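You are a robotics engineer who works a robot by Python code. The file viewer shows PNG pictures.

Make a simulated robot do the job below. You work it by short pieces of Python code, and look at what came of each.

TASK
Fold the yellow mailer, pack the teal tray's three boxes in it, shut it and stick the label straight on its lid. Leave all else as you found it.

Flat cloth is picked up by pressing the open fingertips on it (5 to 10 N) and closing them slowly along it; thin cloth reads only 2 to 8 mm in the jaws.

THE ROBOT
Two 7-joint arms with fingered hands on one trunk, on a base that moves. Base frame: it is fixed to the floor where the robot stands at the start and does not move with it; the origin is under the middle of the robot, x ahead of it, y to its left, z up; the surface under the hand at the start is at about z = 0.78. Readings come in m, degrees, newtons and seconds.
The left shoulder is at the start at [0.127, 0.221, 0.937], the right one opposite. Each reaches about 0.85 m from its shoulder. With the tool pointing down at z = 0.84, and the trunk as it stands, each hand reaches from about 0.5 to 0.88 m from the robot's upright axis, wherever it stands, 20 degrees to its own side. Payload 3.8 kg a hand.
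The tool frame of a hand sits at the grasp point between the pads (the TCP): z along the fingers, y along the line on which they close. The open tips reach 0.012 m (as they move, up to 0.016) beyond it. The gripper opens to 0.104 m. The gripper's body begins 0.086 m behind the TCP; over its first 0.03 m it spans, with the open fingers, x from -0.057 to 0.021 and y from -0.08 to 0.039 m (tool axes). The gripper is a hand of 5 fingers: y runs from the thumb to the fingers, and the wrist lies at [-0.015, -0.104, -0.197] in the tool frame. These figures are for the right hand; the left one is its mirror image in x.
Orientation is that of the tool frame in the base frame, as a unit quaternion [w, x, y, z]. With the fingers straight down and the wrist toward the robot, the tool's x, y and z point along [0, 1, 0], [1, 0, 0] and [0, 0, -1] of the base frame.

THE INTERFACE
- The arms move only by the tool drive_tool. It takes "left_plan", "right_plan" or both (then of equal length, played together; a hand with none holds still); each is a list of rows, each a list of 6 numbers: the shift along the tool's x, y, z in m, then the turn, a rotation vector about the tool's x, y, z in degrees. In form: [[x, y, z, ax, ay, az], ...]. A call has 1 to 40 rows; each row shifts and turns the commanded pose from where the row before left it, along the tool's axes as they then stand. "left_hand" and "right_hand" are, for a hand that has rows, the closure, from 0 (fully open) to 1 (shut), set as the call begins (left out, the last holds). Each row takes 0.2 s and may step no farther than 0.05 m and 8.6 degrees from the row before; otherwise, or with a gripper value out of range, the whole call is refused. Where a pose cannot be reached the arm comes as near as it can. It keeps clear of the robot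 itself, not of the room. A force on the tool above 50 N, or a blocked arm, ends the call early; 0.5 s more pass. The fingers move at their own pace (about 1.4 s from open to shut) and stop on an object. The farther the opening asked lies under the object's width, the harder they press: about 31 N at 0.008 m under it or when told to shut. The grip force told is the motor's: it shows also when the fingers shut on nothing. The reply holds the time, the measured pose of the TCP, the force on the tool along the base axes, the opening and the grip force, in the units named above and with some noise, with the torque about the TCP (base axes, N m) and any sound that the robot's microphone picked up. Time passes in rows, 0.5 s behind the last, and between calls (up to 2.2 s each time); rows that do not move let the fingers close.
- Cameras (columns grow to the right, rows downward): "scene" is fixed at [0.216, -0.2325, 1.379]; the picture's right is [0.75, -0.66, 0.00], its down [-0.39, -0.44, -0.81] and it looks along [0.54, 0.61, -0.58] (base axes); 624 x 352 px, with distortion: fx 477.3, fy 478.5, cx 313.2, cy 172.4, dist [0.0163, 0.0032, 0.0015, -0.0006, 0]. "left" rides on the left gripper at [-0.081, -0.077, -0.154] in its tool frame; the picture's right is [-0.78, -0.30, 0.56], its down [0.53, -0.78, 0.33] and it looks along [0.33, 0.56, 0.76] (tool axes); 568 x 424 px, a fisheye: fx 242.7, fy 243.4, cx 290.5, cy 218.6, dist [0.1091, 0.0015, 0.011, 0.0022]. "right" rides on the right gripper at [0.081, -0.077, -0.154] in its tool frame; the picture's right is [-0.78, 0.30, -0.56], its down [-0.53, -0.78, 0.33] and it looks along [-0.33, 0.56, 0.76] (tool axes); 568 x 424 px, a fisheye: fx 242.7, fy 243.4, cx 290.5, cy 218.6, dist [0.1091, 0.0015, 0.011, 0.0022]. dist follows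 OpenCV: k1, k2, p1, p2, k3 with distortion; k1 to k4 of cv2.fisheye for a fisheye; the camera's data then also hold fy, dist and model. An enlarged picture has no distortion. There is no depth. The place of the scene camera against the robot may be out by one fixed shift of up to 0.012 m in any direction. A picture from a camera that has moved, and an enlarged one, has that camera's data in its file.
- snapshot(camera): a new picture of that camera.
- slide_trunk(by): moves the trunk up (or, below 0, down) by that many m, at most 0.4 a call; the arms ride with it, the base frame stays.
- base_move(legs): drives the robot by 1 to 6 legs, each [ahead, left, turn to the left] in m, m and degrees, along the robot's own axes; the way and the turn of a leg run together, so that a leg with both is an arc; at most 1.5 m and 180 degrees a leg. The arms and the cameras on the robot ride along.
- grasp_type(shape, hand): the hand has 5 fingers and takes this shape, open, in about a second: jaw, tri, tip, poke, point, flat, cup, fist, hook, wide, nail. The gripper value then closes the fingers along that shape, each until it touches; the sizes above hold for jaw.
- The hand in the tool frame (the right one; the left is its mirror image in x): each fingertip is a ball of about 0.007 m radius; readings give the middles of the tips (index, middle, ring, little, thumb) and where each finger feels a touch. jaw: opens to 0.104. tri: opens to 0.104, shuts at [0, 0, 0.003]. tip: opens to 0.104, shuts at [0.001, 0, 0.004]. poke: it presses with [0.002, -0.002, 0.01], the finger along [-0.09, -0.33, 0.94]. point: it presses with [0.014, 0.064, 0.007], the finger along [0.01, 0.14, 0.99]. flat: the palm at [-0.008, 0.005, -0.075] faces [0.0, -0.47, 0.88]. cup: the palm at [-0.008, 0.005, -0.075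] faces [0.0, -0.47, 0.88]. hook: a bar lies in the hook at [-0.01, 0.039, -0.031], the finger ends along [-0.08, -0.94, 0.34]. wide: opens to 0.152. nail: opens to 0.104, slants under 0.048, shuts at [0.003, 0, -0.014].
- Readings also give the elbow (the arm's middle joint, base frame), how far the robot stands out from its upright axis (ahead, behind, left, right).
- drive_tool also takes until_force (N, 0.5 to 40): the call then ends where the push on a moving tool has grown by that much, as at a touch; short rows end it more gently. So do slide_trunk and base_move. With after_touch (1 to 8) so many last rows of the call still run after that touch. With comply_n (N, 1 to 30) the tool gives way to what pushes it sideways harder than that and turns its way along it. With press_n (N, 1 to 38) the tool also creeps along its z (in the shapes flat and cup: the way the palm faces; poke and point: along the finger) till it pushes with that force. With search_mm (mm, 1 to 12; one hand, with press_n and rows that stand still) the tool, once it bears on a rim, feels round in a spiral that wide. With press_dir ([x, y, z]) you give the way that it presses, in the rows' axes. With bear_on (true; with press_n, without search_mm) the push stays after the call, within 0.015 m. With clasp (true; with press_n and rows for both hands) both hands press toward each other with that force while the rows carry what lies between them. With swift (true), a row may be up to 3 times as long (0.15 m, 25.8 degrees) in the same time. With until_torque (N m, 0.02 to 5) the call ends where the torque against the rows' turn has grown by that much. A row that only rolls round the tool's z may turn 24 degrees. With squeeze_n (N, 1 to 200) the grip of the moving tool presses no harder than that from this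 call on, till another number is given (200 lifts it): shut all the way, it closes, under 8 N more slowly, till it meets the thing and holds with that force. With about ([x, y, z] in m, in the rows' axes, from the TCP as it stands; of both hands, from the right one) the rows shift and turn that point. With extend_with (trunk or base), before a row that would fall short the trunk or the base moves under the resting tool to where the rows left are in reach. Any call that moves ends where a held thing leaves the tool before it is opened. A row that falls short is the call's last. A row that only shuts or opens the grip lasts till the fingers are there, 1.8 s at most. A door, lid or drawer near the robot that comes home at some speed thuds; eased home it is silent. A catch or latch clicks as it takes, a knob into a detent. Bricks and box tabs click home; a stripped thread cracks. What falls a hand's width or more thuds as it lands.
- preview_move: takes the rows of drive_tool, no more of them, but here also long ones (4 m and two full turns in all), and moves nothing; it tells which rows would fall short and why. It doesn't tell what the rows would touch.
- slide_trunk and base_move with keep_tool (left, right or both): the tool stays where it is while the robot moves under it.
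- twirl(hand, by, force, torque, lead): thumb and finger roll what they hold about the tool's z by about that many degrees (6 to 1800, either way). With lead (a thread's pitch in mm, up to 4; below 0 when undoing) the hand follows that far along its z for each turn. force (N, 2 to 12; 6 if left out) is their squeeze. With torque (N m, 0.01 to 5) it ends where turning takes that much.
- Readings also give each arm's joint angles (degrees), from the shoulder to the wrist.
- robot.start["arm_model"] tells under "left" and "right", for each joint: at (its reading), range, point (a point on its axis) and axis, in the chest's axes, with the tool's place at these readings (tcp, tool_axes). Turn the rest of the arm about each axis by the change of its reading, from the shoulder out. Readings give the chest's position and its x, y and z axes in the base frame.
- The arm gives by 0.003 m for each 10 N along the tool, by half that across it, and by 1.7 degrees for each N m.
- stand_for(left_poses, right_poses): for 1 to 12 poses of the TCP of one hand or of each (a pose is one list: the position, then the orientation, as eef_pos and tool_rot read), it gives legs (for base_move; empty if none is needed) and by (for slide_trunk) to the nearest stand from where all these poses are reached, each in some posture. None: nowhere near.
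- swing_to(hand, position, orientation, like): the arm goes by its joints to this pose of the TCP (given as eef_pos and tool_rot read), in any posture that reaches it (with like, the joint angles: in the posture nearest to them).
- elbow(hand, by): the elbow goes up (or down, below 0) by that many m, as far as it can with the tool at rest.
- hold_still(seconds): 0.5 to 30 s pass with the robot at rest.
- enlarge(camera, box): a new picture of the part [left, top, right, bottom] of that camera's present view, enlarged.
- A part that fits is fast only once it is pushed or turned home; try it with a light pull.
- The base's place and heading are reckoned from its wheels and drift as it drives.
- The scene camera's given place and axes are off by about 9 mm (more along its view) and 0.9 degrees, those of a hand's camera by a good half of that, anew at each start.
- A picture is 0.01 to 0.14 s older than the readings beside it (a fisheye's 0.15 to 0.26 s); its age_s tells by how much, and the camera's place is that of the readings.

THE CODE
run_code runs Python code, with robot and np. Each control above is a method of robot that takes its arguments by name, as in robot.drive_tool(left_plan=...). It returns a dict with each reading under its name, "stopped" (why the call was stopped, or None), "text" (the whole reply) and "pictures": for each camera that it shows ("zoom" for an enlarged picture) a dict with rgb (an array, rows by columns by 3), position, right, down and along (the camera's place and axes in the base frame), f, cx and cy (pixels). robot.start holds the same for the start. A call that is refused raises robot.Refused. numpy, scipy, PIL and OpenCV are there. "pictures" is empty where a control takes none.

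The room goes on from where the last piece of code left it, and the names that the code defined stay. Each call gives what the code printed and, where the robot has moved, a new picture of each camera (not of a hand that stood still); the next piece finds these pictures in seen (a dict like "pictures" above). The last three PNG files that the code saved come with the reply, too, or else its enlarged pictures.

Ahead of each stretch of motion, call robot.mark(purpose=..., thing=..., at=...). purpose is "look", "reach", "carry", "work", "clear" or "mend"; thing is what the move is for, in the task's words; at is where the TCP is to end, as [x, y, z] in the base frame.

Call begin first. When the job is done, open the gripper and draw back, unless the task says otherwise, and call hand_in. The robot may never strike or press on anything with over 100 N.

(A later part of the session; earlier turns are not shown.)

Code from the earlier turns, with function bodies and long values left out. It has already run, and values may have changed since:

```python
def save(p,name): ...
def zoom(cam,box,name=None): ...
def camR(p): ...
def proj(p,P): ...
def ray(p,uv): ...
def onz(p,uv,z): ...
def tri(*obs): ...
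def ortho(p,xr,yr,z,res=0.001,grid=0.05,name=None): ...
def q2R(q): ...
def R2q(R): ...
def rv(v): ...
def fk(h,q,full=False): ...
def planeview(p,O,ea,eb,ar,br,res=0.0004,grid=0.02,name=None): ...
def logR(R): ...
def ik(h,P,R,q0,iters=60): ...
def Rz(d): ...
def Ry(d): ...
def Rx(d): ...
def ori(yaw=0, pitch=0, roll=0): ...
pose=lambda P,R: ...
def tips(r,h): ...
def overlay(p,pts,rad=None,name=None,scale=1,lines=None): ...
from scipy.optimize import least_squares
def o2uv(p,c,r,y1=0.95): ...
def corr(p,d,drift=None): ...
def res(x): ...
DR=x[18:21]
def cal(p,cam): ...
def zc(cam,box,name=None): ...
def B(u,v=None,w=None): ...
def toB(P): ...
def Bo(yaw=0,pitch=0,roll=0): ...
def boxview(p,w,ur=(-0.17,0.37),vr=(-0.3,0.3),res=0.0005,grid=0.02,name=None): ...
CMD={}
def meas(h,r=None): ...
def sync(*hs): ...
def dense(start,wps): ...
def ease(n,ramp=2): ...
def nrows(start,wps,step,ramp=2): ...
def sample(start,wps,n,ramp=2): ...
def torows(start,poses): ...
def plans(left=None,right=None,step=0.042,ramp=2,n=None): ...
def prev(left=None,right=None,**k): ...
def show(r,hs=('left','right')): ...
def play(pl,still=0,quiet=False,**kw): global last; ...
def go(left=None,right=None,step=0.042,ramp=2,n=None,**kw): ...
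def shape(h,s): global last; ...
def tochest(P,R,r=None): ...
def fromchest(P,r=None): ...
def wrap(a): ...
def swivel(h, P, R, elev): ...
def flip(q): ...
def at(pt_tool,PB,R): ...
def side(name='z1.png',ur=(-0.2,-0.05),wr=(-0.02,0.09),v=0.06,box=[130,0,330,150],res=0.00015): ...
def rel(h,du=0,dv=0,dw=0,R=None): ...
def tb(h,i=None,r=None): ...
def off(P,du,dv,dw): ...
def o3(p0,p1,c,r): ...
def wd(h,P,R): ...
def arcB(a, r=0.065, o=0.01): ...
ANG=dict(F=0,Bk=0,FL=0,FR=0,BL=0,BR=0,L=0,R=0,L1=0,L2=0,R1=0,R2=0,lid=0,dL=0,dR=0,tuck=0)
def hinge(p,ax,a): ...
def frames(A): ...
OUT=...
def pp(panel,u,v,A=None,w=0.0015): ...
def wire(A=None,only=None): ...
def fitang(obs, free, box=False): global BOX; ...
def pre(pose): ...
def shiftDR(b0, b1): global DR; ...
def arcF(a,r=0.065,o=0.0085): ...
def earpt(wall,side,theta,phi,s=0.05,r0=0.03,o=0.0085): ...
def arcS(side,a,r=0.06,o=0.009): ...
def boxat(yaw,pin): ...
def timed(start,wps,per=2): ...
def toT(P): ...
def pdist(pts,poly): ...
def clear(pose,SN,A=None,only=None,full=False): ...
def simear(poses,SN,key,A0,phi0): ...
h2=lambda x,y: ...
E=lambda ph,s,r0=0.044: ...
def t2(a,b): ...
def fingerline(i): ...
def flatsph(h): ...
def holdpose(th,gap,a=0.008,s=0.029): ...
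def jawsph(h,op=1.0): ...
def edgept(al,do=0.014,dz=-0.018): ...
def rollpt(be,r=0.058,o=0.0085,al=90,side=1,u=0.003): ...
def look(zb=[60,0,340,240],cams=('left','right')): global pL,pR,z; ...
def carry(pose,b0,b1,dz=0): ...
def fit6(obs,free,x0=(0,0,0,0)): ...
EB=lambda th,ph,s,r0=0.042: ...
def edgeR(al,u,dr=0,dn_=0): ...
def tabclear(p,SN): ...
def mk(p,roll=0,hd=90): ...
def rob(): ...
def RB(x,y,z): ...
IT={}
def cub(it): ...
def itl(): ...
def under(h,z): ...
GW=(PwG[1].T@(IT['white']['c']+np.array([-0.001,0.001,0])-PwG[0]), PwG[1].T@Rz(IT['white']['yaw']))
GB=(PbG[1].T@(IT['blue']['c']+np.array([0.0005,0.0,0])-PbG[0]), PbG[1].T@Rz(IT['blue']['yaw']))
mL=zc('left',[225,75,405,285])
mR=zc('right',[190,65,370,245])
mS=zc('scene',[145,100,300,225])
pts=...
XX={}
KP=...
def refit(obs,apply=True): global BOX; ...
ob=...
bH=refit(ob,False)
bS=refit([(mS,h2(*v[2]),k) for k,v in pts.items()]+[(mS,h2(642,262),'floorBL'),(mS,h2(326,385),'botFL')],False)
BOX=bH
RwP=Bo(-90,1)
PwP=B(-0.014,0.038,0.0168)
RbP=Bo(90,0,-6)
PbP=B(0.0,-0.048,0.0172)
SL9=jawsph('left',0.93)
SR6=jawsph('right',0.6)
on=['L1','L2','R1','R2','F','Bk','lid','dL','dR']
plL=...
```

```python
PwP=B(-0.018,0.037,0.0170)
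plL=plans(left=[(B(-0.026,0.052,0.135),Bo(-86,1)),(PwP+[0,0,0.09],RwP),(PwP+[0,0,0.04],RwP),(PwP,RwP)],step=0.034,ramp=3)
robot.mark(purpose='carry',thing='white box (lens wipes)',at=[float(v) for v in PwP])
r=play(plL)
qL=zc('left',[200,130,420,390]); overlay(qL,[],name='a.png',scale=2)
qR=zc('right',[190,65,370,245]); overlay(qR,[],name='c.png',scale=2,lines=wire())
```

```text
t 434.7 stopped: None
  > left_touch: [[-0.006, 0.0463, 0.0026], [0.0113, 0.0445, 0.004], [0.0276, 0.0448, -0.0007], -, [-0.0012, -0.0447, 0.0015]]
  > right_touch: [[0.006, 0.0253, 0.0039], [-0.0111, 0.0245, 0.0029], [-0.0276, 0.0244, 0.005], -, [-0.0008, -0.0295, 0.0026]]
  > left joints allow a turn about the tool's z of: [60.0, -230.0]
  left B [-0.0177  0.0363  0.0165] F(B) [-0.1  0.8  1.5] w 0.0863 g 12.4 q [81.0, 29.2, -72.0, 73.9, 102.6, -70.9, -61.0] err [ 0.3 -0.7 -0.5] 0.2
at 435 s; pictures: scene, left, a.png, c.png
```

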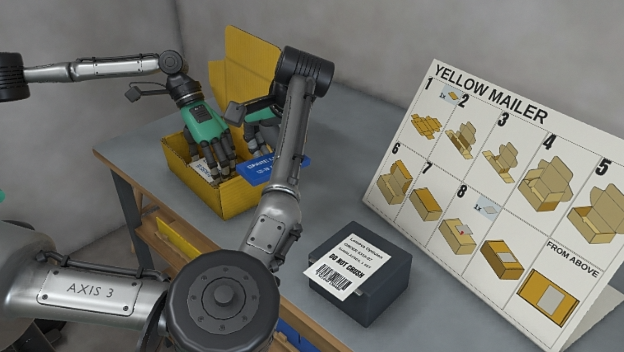

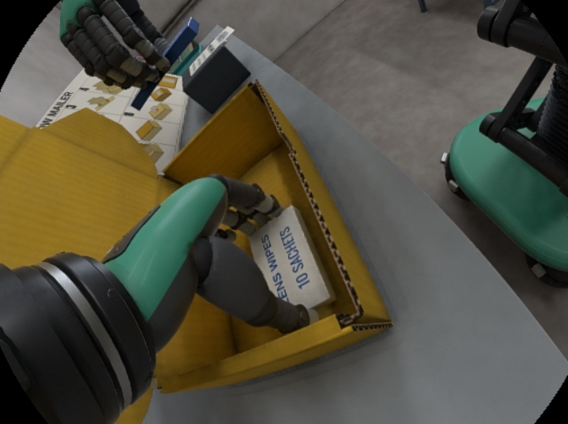

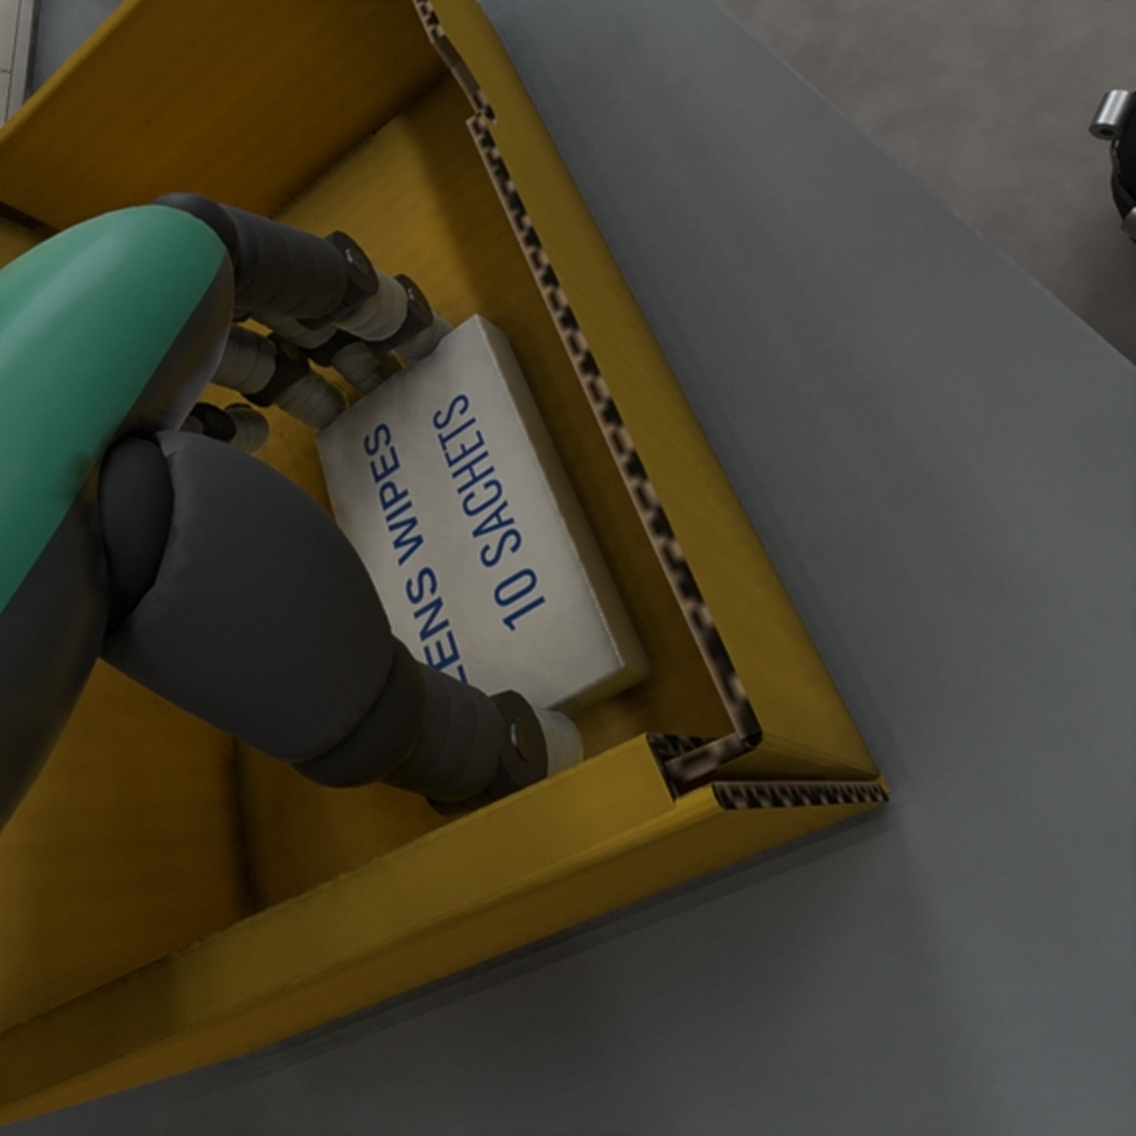

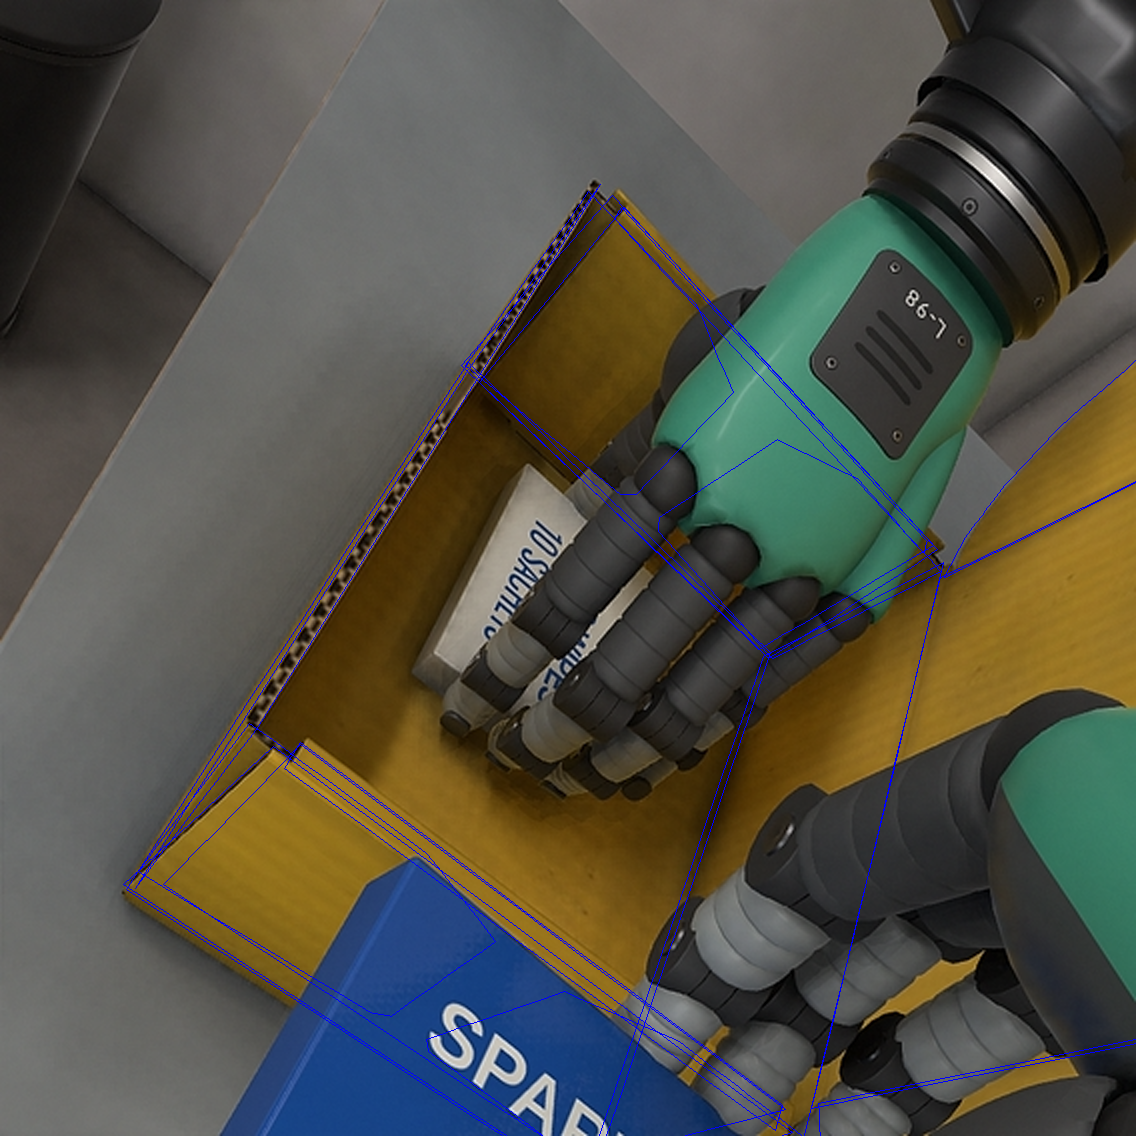

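```python
restL=(B(-0.075,0.17,0.15),Bo(-60,1))
a=sample(CMD['left'],[(PwP+[0,0,0.05],RwP),(B(-0.022,0.042,0.115),RwP),(B(-0.04,0.085,0.145),Bo(-80,1)),restL],9,2)
a=[CMD['left']]+a
b=sample(CMD['right'],[(B(-0.003,-0.075,0.135),RbP),(PbP+[0,0,0.09],RbP),(PbP+[0,0,0.05],RbP),(PbP+[0,0,0.018],RbP)],10,3)
b=[CMD['right']]*6+b; a=a+[a[-1]]*(len(b)-len(a))
SL1=jawsph('left',0.96)
for l,r_ in zip(a,b):
    CL=l[0]+SL1[0][:,:3]@l[1].T; CR=r_[0]+SR6[0][:,:3]@r_[1].T
    print(np.round(toB(l[0]),3),clear(l,SL1,only=on)[:3],np.round(toB(r_[0]),3),clear(r_,jawsph('right',0.52),only=on)[:3],round(np.linalg.norm(CL[:,None]-CR[None],axis=2).min(),3))
print(robot.preview_move(left_plan=torows(CMD['left'],a),right_plan=torows(CMD['right'],b))['text'])
```

```text
[-0.018  0.037  0.017] ('L2', -1.7, 'T1.0') [-0.008 -0.192  0.151] ('dR', 46.3, 'L0.0') 0.152
[-0.018  0.037  0.03 ] ('L2', -1.7, 'T1.0') [-0.008 -0.192  0.151] ('dR', 46.3, 'L0.0') 0.147
[-0.018  0.037  0.056] ('L2', -1.7, 'T1.0') [-0.008 -0.192  0.151] ('dR', 46.3, 'L0.0') 0.137
[-0.019  0.039  0.095] ('L2', 5.1, 'T0.0') [-0.008 -0.192  0.151] ('dR', 46.3, 'L0.0') 0.128
[-0.026  0.051  0.128] ('L2', 35.3, 'T0.0') [-0.008 -0.192  0.151] ('dR', 46.3, 'L0.0') 0.137
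[-0.039  0.083  0.145] ('L1', 58.6, 'T0.0') [-0.008 -0.192  0.151] ('dR', 46.3, 'L0.0') 0.167
[-0.051  0.112  0.148] ('F', 68.4, 'I0.0') [-0.008 -0.184  0.151] ('dR', 46.2, 'L0.0') 0.189
[-0.063  0.141  0.149] ('L2', 58.7, 'M0.0') [-0.008 -0.167  0.15 ] ('dR', 45.8, 'L0.0') 0.203
[-0.071  0.16   0.15 ] ('L2', 58.6, 'M0.0') [-0.007 -0.143  0.148] ('dR', 45.0, 'L0.0') 0.2
[-0.075  0.17   0.15 ] ('L2', 60.0, 'I0.0') [-0.005 -0.11   0.144] ('lid', 43.1, 'L0.0') 0.178
[-0.075  0.17   0.15 ] ('L2', 60.0, 'I0.0') [-0.003 -0.078  0.136] ('lid', 40.4, 'L0.0') 0.147
[-0.075  0.17   0.15 ] ('L2', 60.0, 'I0.0') [-0.    -0.052  0.117] ('R1', 30.9, 'T0.0') 0.123
[-0.075  0.17   0.15 ] ('L2', 60.0, 'I0.0') [ 0.    -0.048  0.085] ('R2', 13.5, 'T0.2') 0.126
[-0.075  0.17   0.15 ] ('L2', 60.0, 'I0.0') [ 0.    -0.048  0.06 ] ('R2', 6.3, 'T1.0') 0.134
[-0.075  0.17   0.15 ] ('L2', 60.0, 'I0.0') [ 0.    -0.048  0.043] ('R2', 5.0, 'T1.4') 0.14
[-0.075  0.17   0.15 ] ('L2', 60.0, 'I0.0') [ 0.    -0.048  0.035] ('R2', 4.4, 'T1.6') 0.144
every row is in reach
left fingertips at the last pose, as now bent (base frame): [[0.58, 0.617, 0.927], [0.595, 0.625, 0.927], [0.609, 0.632, 0.931], [0.62, 0.643, 0.945], [0.539, 0.707, 0.926]]
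right fingertips at the last pose, as now bent (base frame): [[0.622, 0.473, 0.809], [0.639, 0.472, 0.812], [0.655, 0.469, 0.817], [0.668, 0.467, 0.83], [0.625, 0.408, 0.811]]
at 435 s; pictures: scene
```

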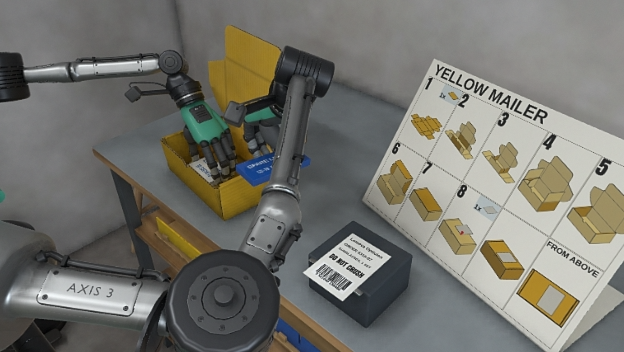

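```python
dv=Rz(BOX['yaw'])@np.array([0,-0.001,0])
a=[a[0]]+[(p[0]+dv,p[1]) for p in a[1:4]]+a[4:]
robot.mark(purpose='carry',thing='blue box (spare lenses), after the left hand lets go of the white box',at=[float(v) for v in PbP])
r=play({'left':a,'right':b},left_hand=0.05)
qL=zc('left',[225,75,405,285]); overlay(qL,under('right',0.7955),name='a.png',scale=2,rad=0.007,lines=wire(only=['F','Bk','L1','R1']))
qR=zc('right',[150,110,370,370]); overlay(qR,under('right',0.7955),name='c.png',scale=2,rad=0.007,lines=wire(only=['F','Bk','L1','R1']))
```

```text
t 439.2 stopped: None
  > right_touch: [[0.0062, 0.0253, 0.0035], [-0.0105, 0.0251, 0.0028], [-0.0267, 0.0241, 0.0043], -, [0.0004, -0.0303, 0.003]]
  > left joints allow a turn about the tool's z of: [140.0, -190.0]
  > right joints allow a turn about the tool's z of: [130.0, -130.0]
  left B [-0.0744  0.1683  0.1498] F(B) [ 0.1  0.4 -0.1] w 0.0976 g 0.0 q [86.1, 61.6, -63.6, 104.3, 102.8, -69.3, -28.5] err [ 0.6 -1.7 -0.2] 0.3
  right B [-0.0001 -0.0489  0.0344] F(B) [-0.2  0.6  0. ] w 0.0481 g 12.0 q [74.9, 35.4, -63.8, 88.3, 85.9, -65.4, -40.9] err [-0.1 -0.9 -0.8] 0.4
at 439 s; pictures: scene, right, left, a.png, c.png
```

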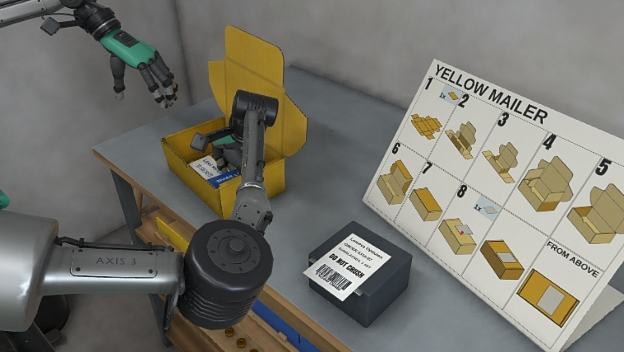

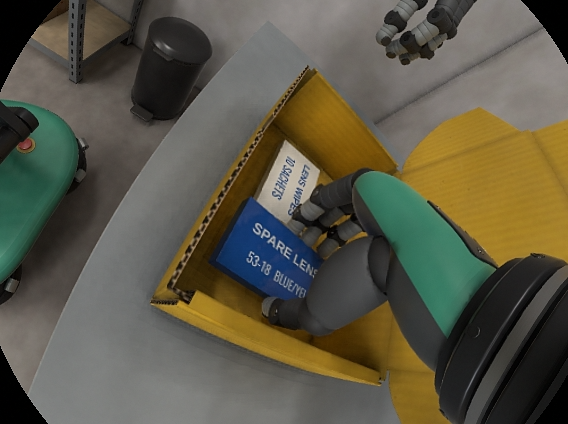

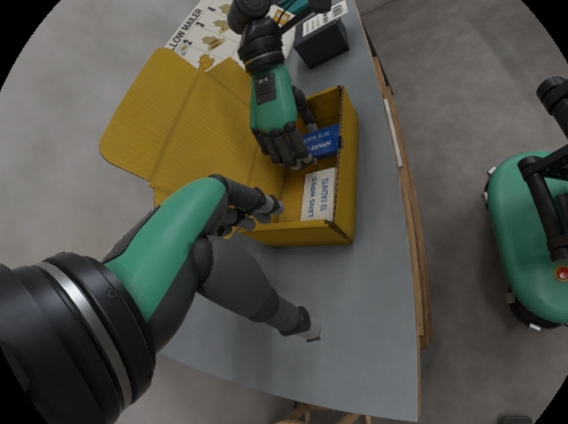

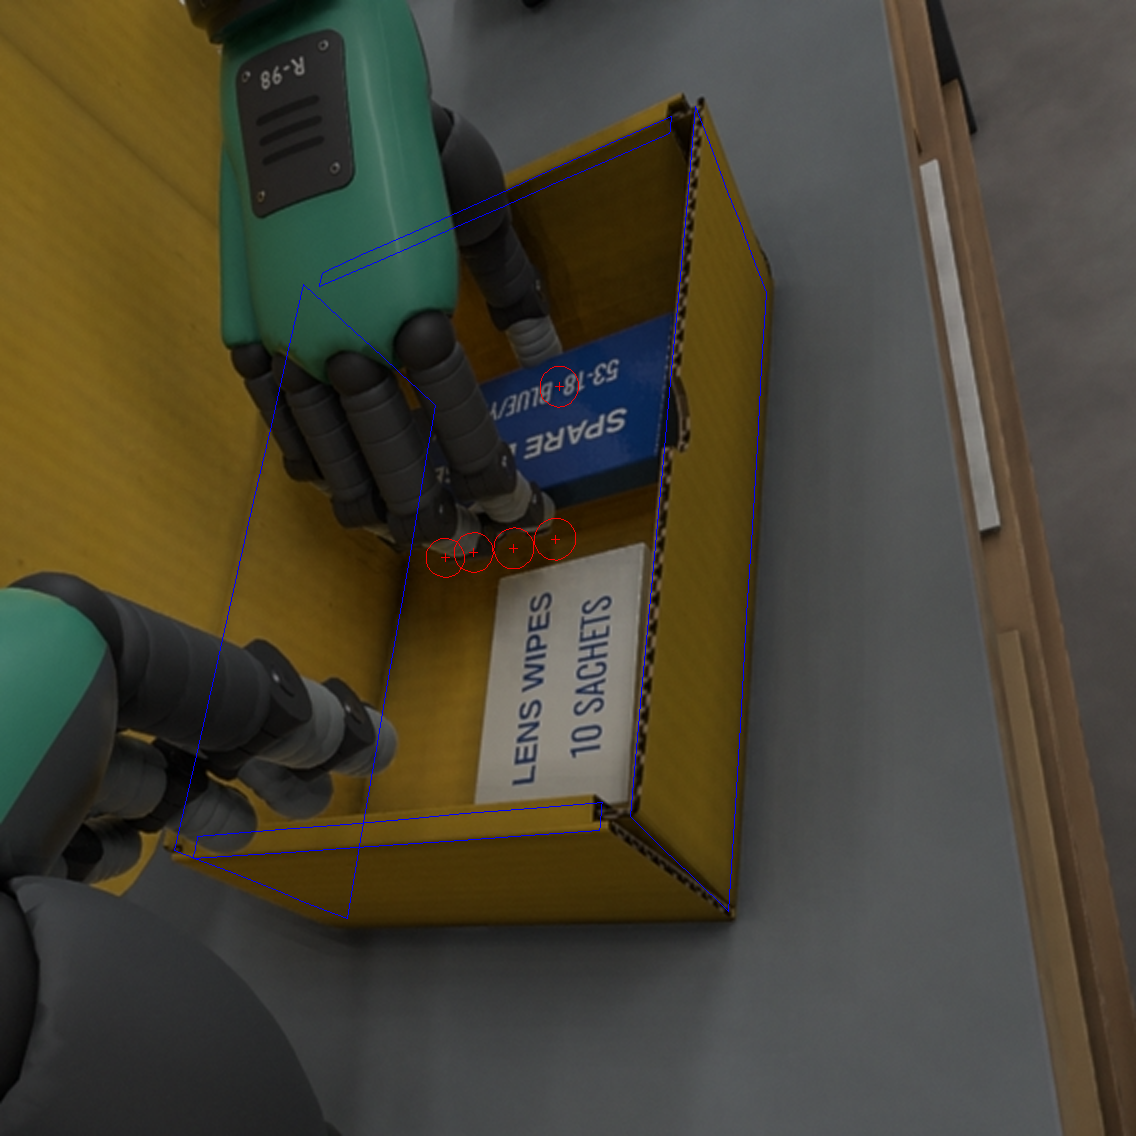

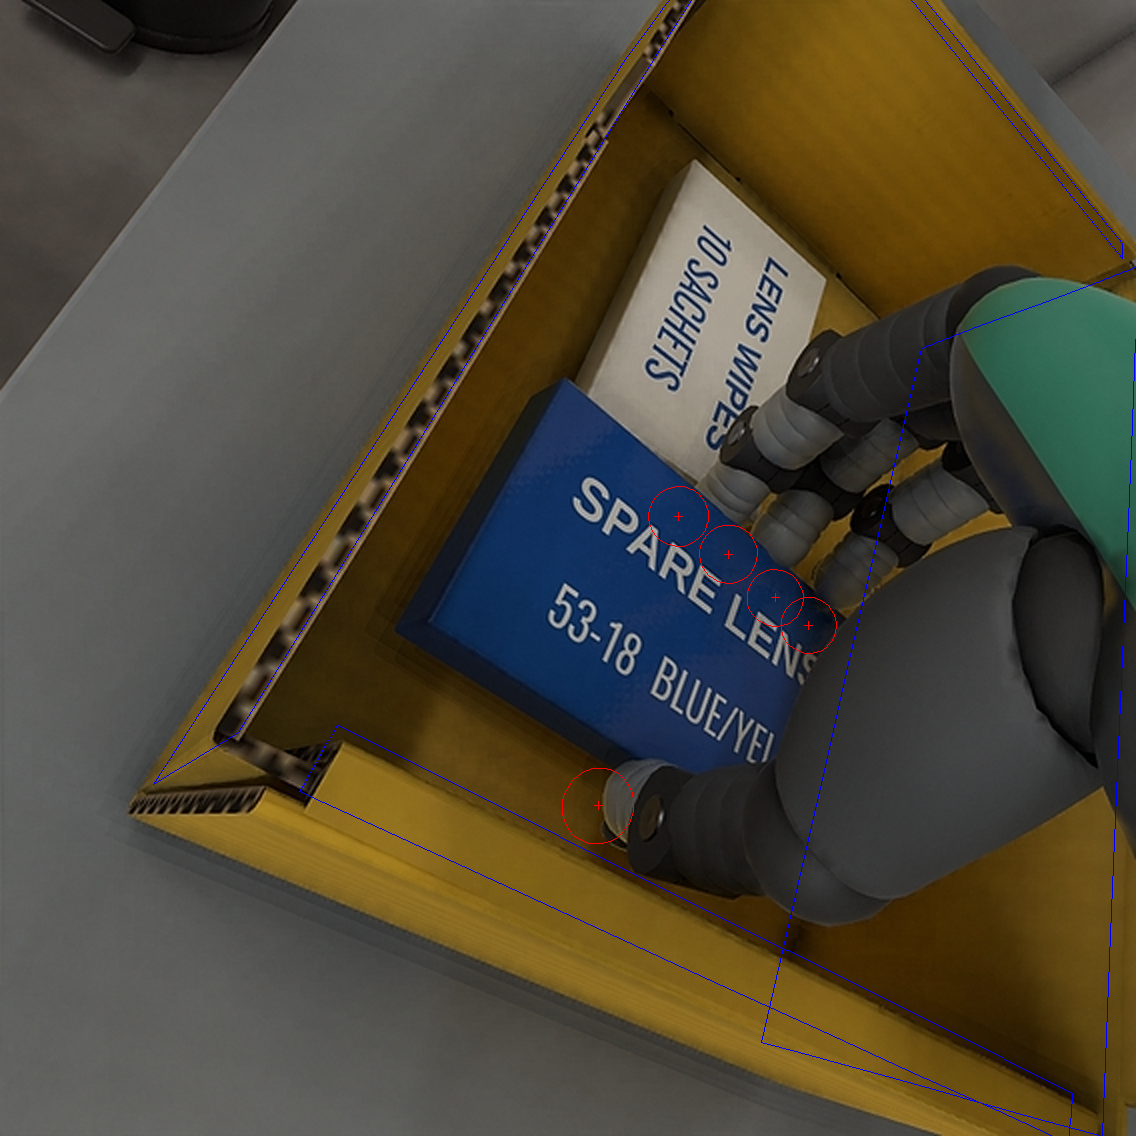

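```python
PbP=B(0.0,-0.0495,0.0176)
r=go(right=[(PbP,RbP)],step=0.012)
hd=rob()[1]
awayR=(B(-0.035,-0.16,0.17),ori(8,8))
b=[CMD['right']]+sample(CMD['right'],[(PbP+[0,0,0.05],RbP),(B(-0.004,-0.052,0.118),RbP),(B(-0.022,-0.085,0.155),ori(62,3,-4)),awayR],15,2)
SR7=jawsph('right',0.61)
print([clear(p,SR7,only=on)[:2] for p in b])
pv=robot.preview_move(right_plan=torows(CMD['right'],b))['text']; print(pv)
if pv.startswith('every') and abs(r['right_ft_force'][2])<6:
    robot.mark(purpose='clear',thing='blue box (spare lenses)',at=[float(v) for v in awayR[0]])
    r=play({'right':b},right_hand=0.39)
qL=zc('left',[225,75,405,285]); overlay(qL,[],name='a.png',scale=2,lines=wire(only=['F','Bk','L1','R1']))
qR=zc('right',[20,100,280,380]); overlay(qR,[],name='c.png',scale=2,lines=wire(only=['F','Bk','L1','R1']))
```

```text
t 440.1 stopped: None
  > right_touch: [[0.0057, 0.0256, 0.0039], [-0.0102, 0.0256, 0.0032], [-0.0273, 0.0249, 0.0031], -, [0.0005, -0.0302, 0.0032]]
  > right joints allow a turn about the tool's z of: [200.0, -130.0]
  right B [ 0.0001 -0.0505  0.0172] F(B) [0.9 0.7 0.9] w 0.0481 g 11.8 q [73.2, 35.4, -64.1, 87.5, 85.2, -63.8, -42.3] err [ 0.1 -1.  -0.4] 0.3
[('R2', 0.7), ('R2', 0.8), ('R2', 1.2), ('R1', 17.5), ('R1', 39.0), ('lid', 43.9), ('lid', 47.3), ('lid', 48.5), ('lid', 49.9), ('dR', 52.1), ('dR', 55.0), ('dR', 58.8), ('dR', 62.9), ('dR', 65.0), ('dR', 66.5), ('dR', 67.6)]
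every row is in reach
right fingertips at the last pose, as now bent (base frame): [[0.615, 0.343, 0.949], [0.617, 0.326, 0.95], [0.617, 0.309, 0.953], [0.615, 0.295, 0.964], [0.551, 0.328, 0.941]]
t 444.4 stopped: None
  > right joints allow a turn about the tool's z of: [110.0, -220.0]
  right B [-0.0356 -0.1606  0.1696] F(B) [-0.2  0.1  0.9] w 0.0642 g 0.0 q [81.8, 58.6, -59.2, 129.0, 50.0, -84.8, 60.1] err [-0.6 -0.6 -0.4] 0.1
at 444 s; pictures: scene, right, a.png, c.png
```

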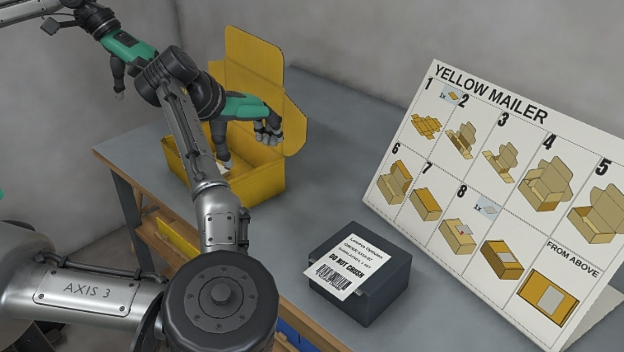

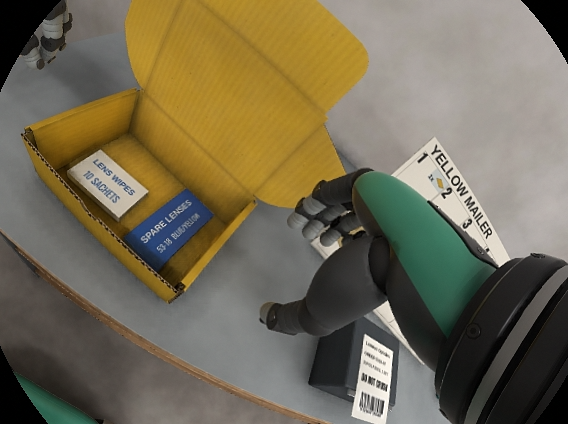

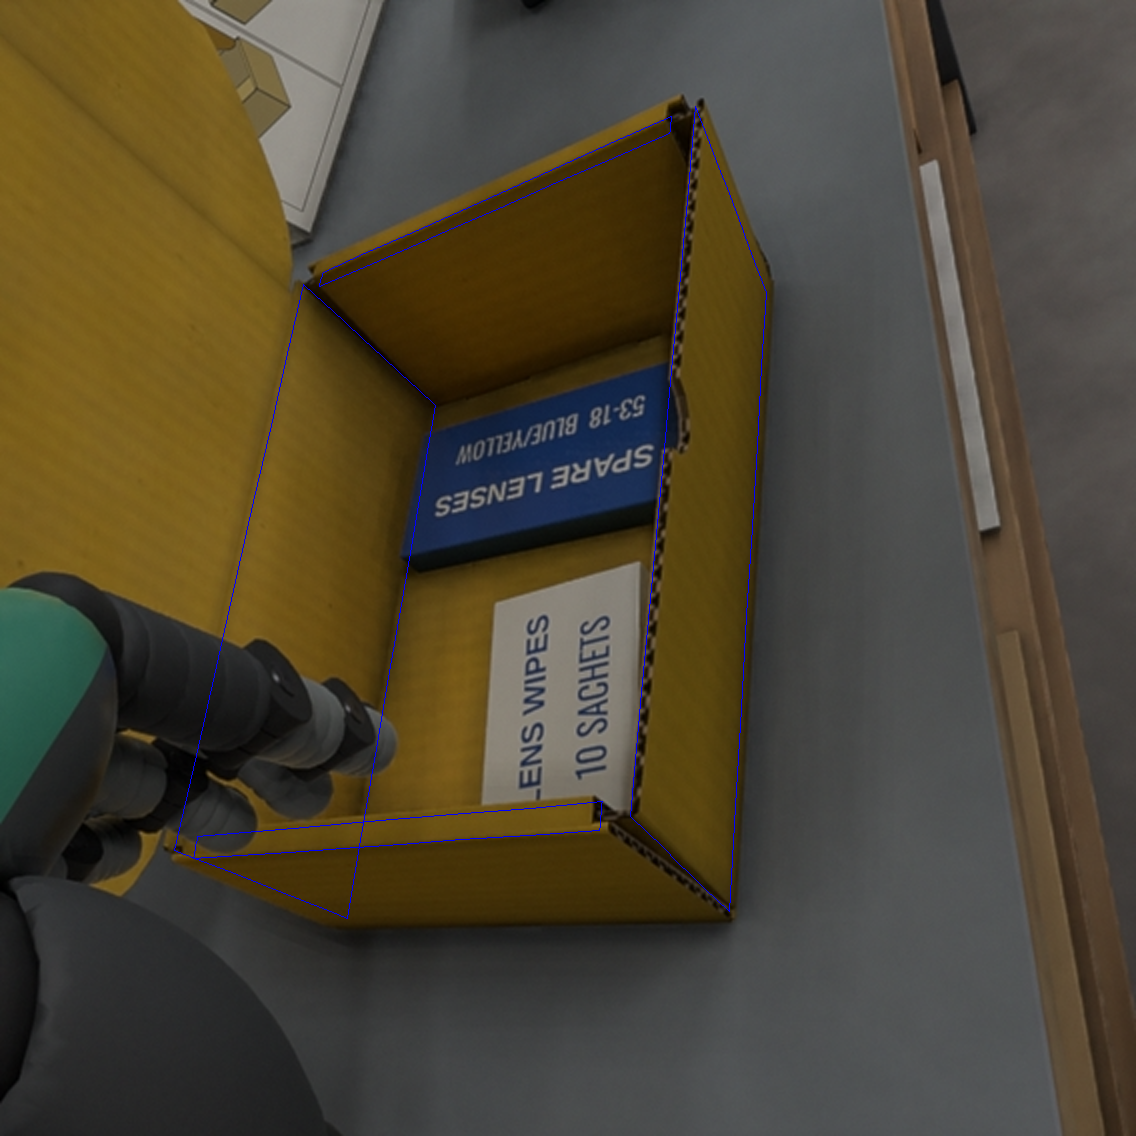

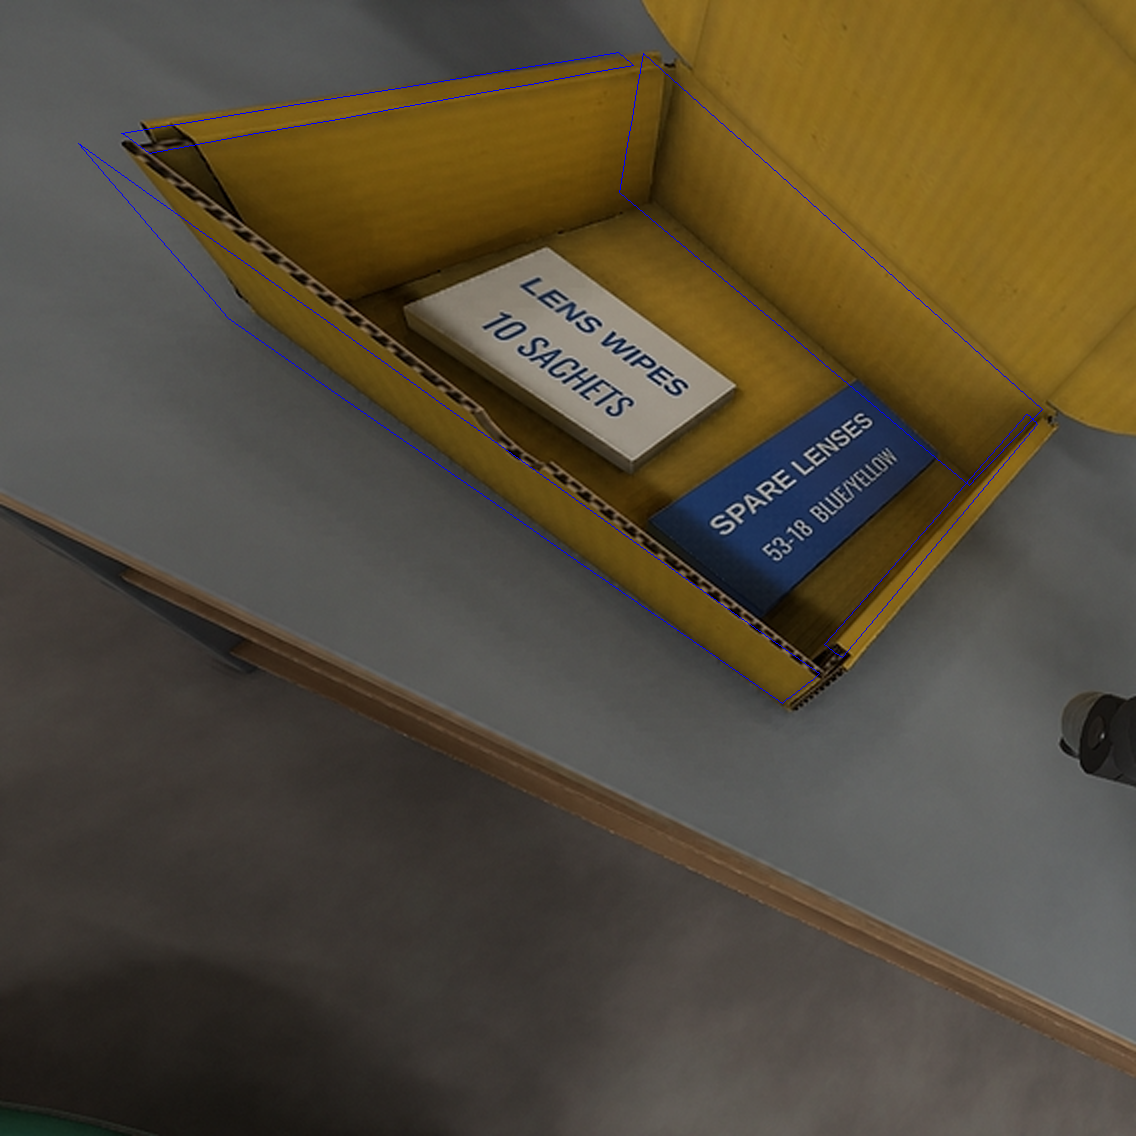

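```python
CAL1=dict(qL=qL,qR=qR,mL=mL,mR=mR,BOX=dict(BOX))
CAL1['lidR']=zc('right',[110,0,380,220]); CAL1['lidL']=zc('left',[90,30,300,240]); CAL1['labR']=zc('right',[295,305,420,424]); CAL1['S']=zc('scene',[145,10,330,225])
o,hd=rob(); STANDbox=(o.copy(),hd)
tgt=np.array([0.095,-0.075,0]); d=(tgt-o)@Rz(hd); print(d)
robot.mark(purpose='reach',thing='black box (sunglasses)',at=[0.881,-0.359,0.803])
last=robot.base_move(legs=[[float(d[0]),float(d[1]),0.0]])
sync('left','right'); show(last); print(rob())
pL=cal(robot.snapshot(camera='left')['pictures']['left'],'left'); overlay(pL,[],name='a.png',scale=2,lines=cub(IT['black']))
pR=cal(robot.snapshot(camera='right')['pictures']['right'],'right'); overlay(pR,[],name='c.png',scale=2,lines=cub(IT['black']))
```

```text
[-0.0022 -0.5234  0.    ]
t 448.0 stopped: None
  left B [-0.01   -0.3398  0.1496] F(B) [ 0.4  0.3 -0.3] w 0.0976 g 0.0 q [86.1, 61.7, -63.5, 104.4, 102.8, -69.4, -28.4] err [0. 0. 0.] 0.0
  right B [ 0.03   -0.6685  0.1684] F(B) [-0.1 -0.1 -0.6] w 0.0642 g 0.0 q [81.9, 58.6, -59.1, 128.8, 50.1, -84.8, 59.8] err [0. 0. 0.] 0.0
(array([ 0.0979, -0.0634,  0.    ]), 4.5)
at 448 s; pictures: scene, right, left, a.png, c.png
```

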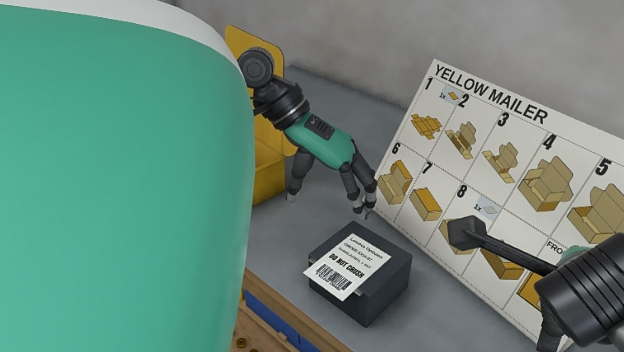

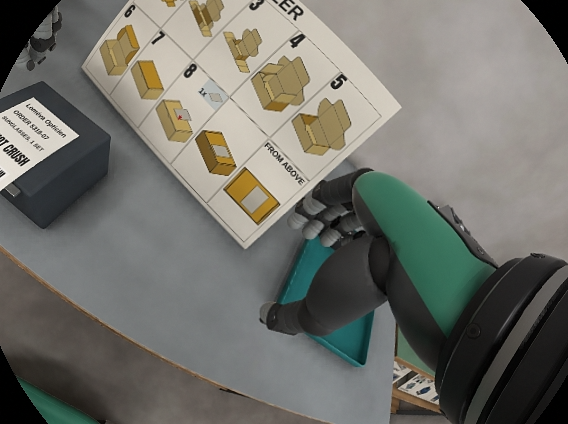

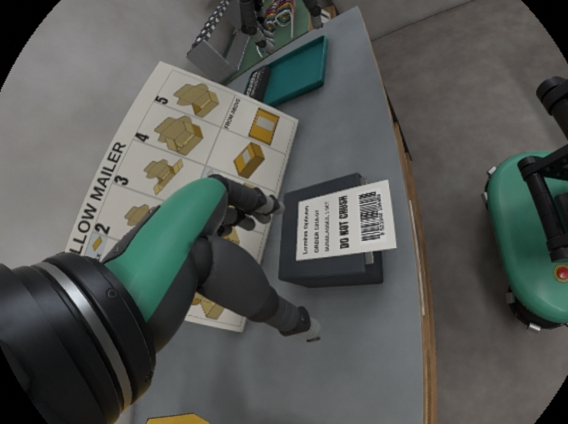

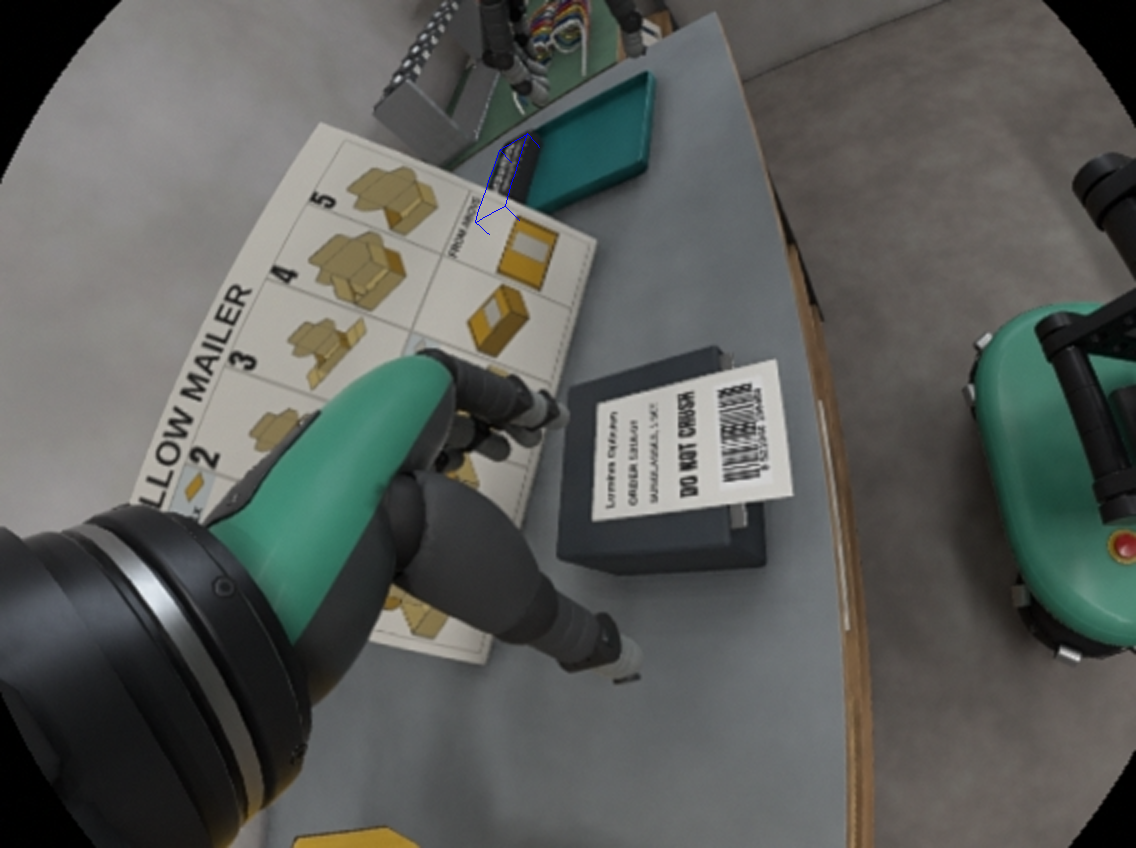

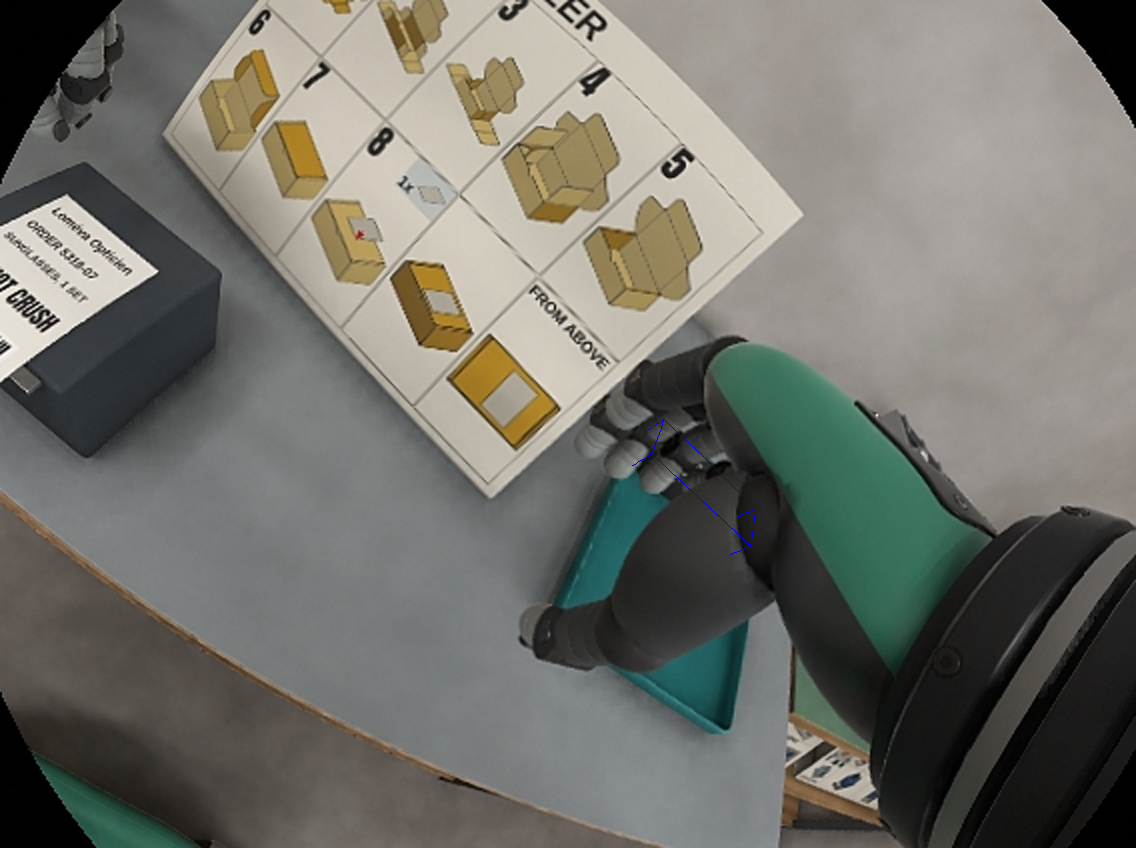

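```python
LAB2=dict(L=zc('left',[270,165,410,295]),R=zc('right',[0,70,125,235]),S=zc('scene',[295,215,420,330]),sheet=zc('right',[85,10,310,240]))
Rk=ori(-1.6,4); Pk=np.array([0.8813,-0.3591+0.004,0.8065])
hovK=(Pk+np.array([-0.002,0,0.035]),Rk)
pl=plans(right=[(np.array([0.71,-0.295,0.925]),ori(3,6)),(Pk+np.array([-0.03,0.003,0.07]),Rk),hovK],ramp=3)
print([wd('right',*p) for p in pl['right']+[(Pk,Rk)]])
pv=robot.preview_move(right_plan=torows(CMD['right'],pl['right']+[(Pk,Rk)]))['text']; print(pv)
if pv.startswith('every'):
    r=play(pl,right_hand=0.33)
    print(tips(r,'right'))
    qR=zc('right',[170,110,400,360]); overlay(qR,under('right',0.8127),name='c.png',scale=2,lines=cub(IT['black']),rad=0.007)
    qL=zc('left',[225,20,335,120]); overlay(qL,under('right',0.8127),name='a.png',scale=2,lines=cub(IT['black']),rad=0.007)
overlay(LAB2['sheet'],[],name='b.png',scale=2);
```

```text
[0.326, 0.332, 0.344, 0.366, 0.394, 0.429, 0.466, 0.504, 0.541, 0.565, 0.578, 0.584, 0.59]
every row is in reach
right fingertips at the last pose, as now bent (base frame): [[0.921, -0.35, 0.807], [0.92, -0.367, 0.807], [0.92, -0.383, 0.811], [0.92, -0.398, 0.823], [0.842, -0.354, 0.802]]
t 450.8 stopped: None
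  > right joints allow a turn about the tool's z of: [60.0, -30.0]
  right B [ 0.2926 -0.8332  0.0623] F(B) [ 0.2 -0.2 -0.9] w 0.0704 g 0.1 q [83.6, 38.1, -59.7, 52.0, 54.9, -55.4, 18.8] err [1.5 0.8 0.8] 0.2
[[ 0.9229 -0.3502  0.8421]
 [ 0.9223 -0.3667  0.8411]
 [ 0.9223 -0.3826  0.8455]
 [ 0.9217 -0.3985  0.858 ]
 [ 0.8384 -0.3531  0.8359]]
at 451 s; pictures: scene, right, c.png, a.png, b.png
```

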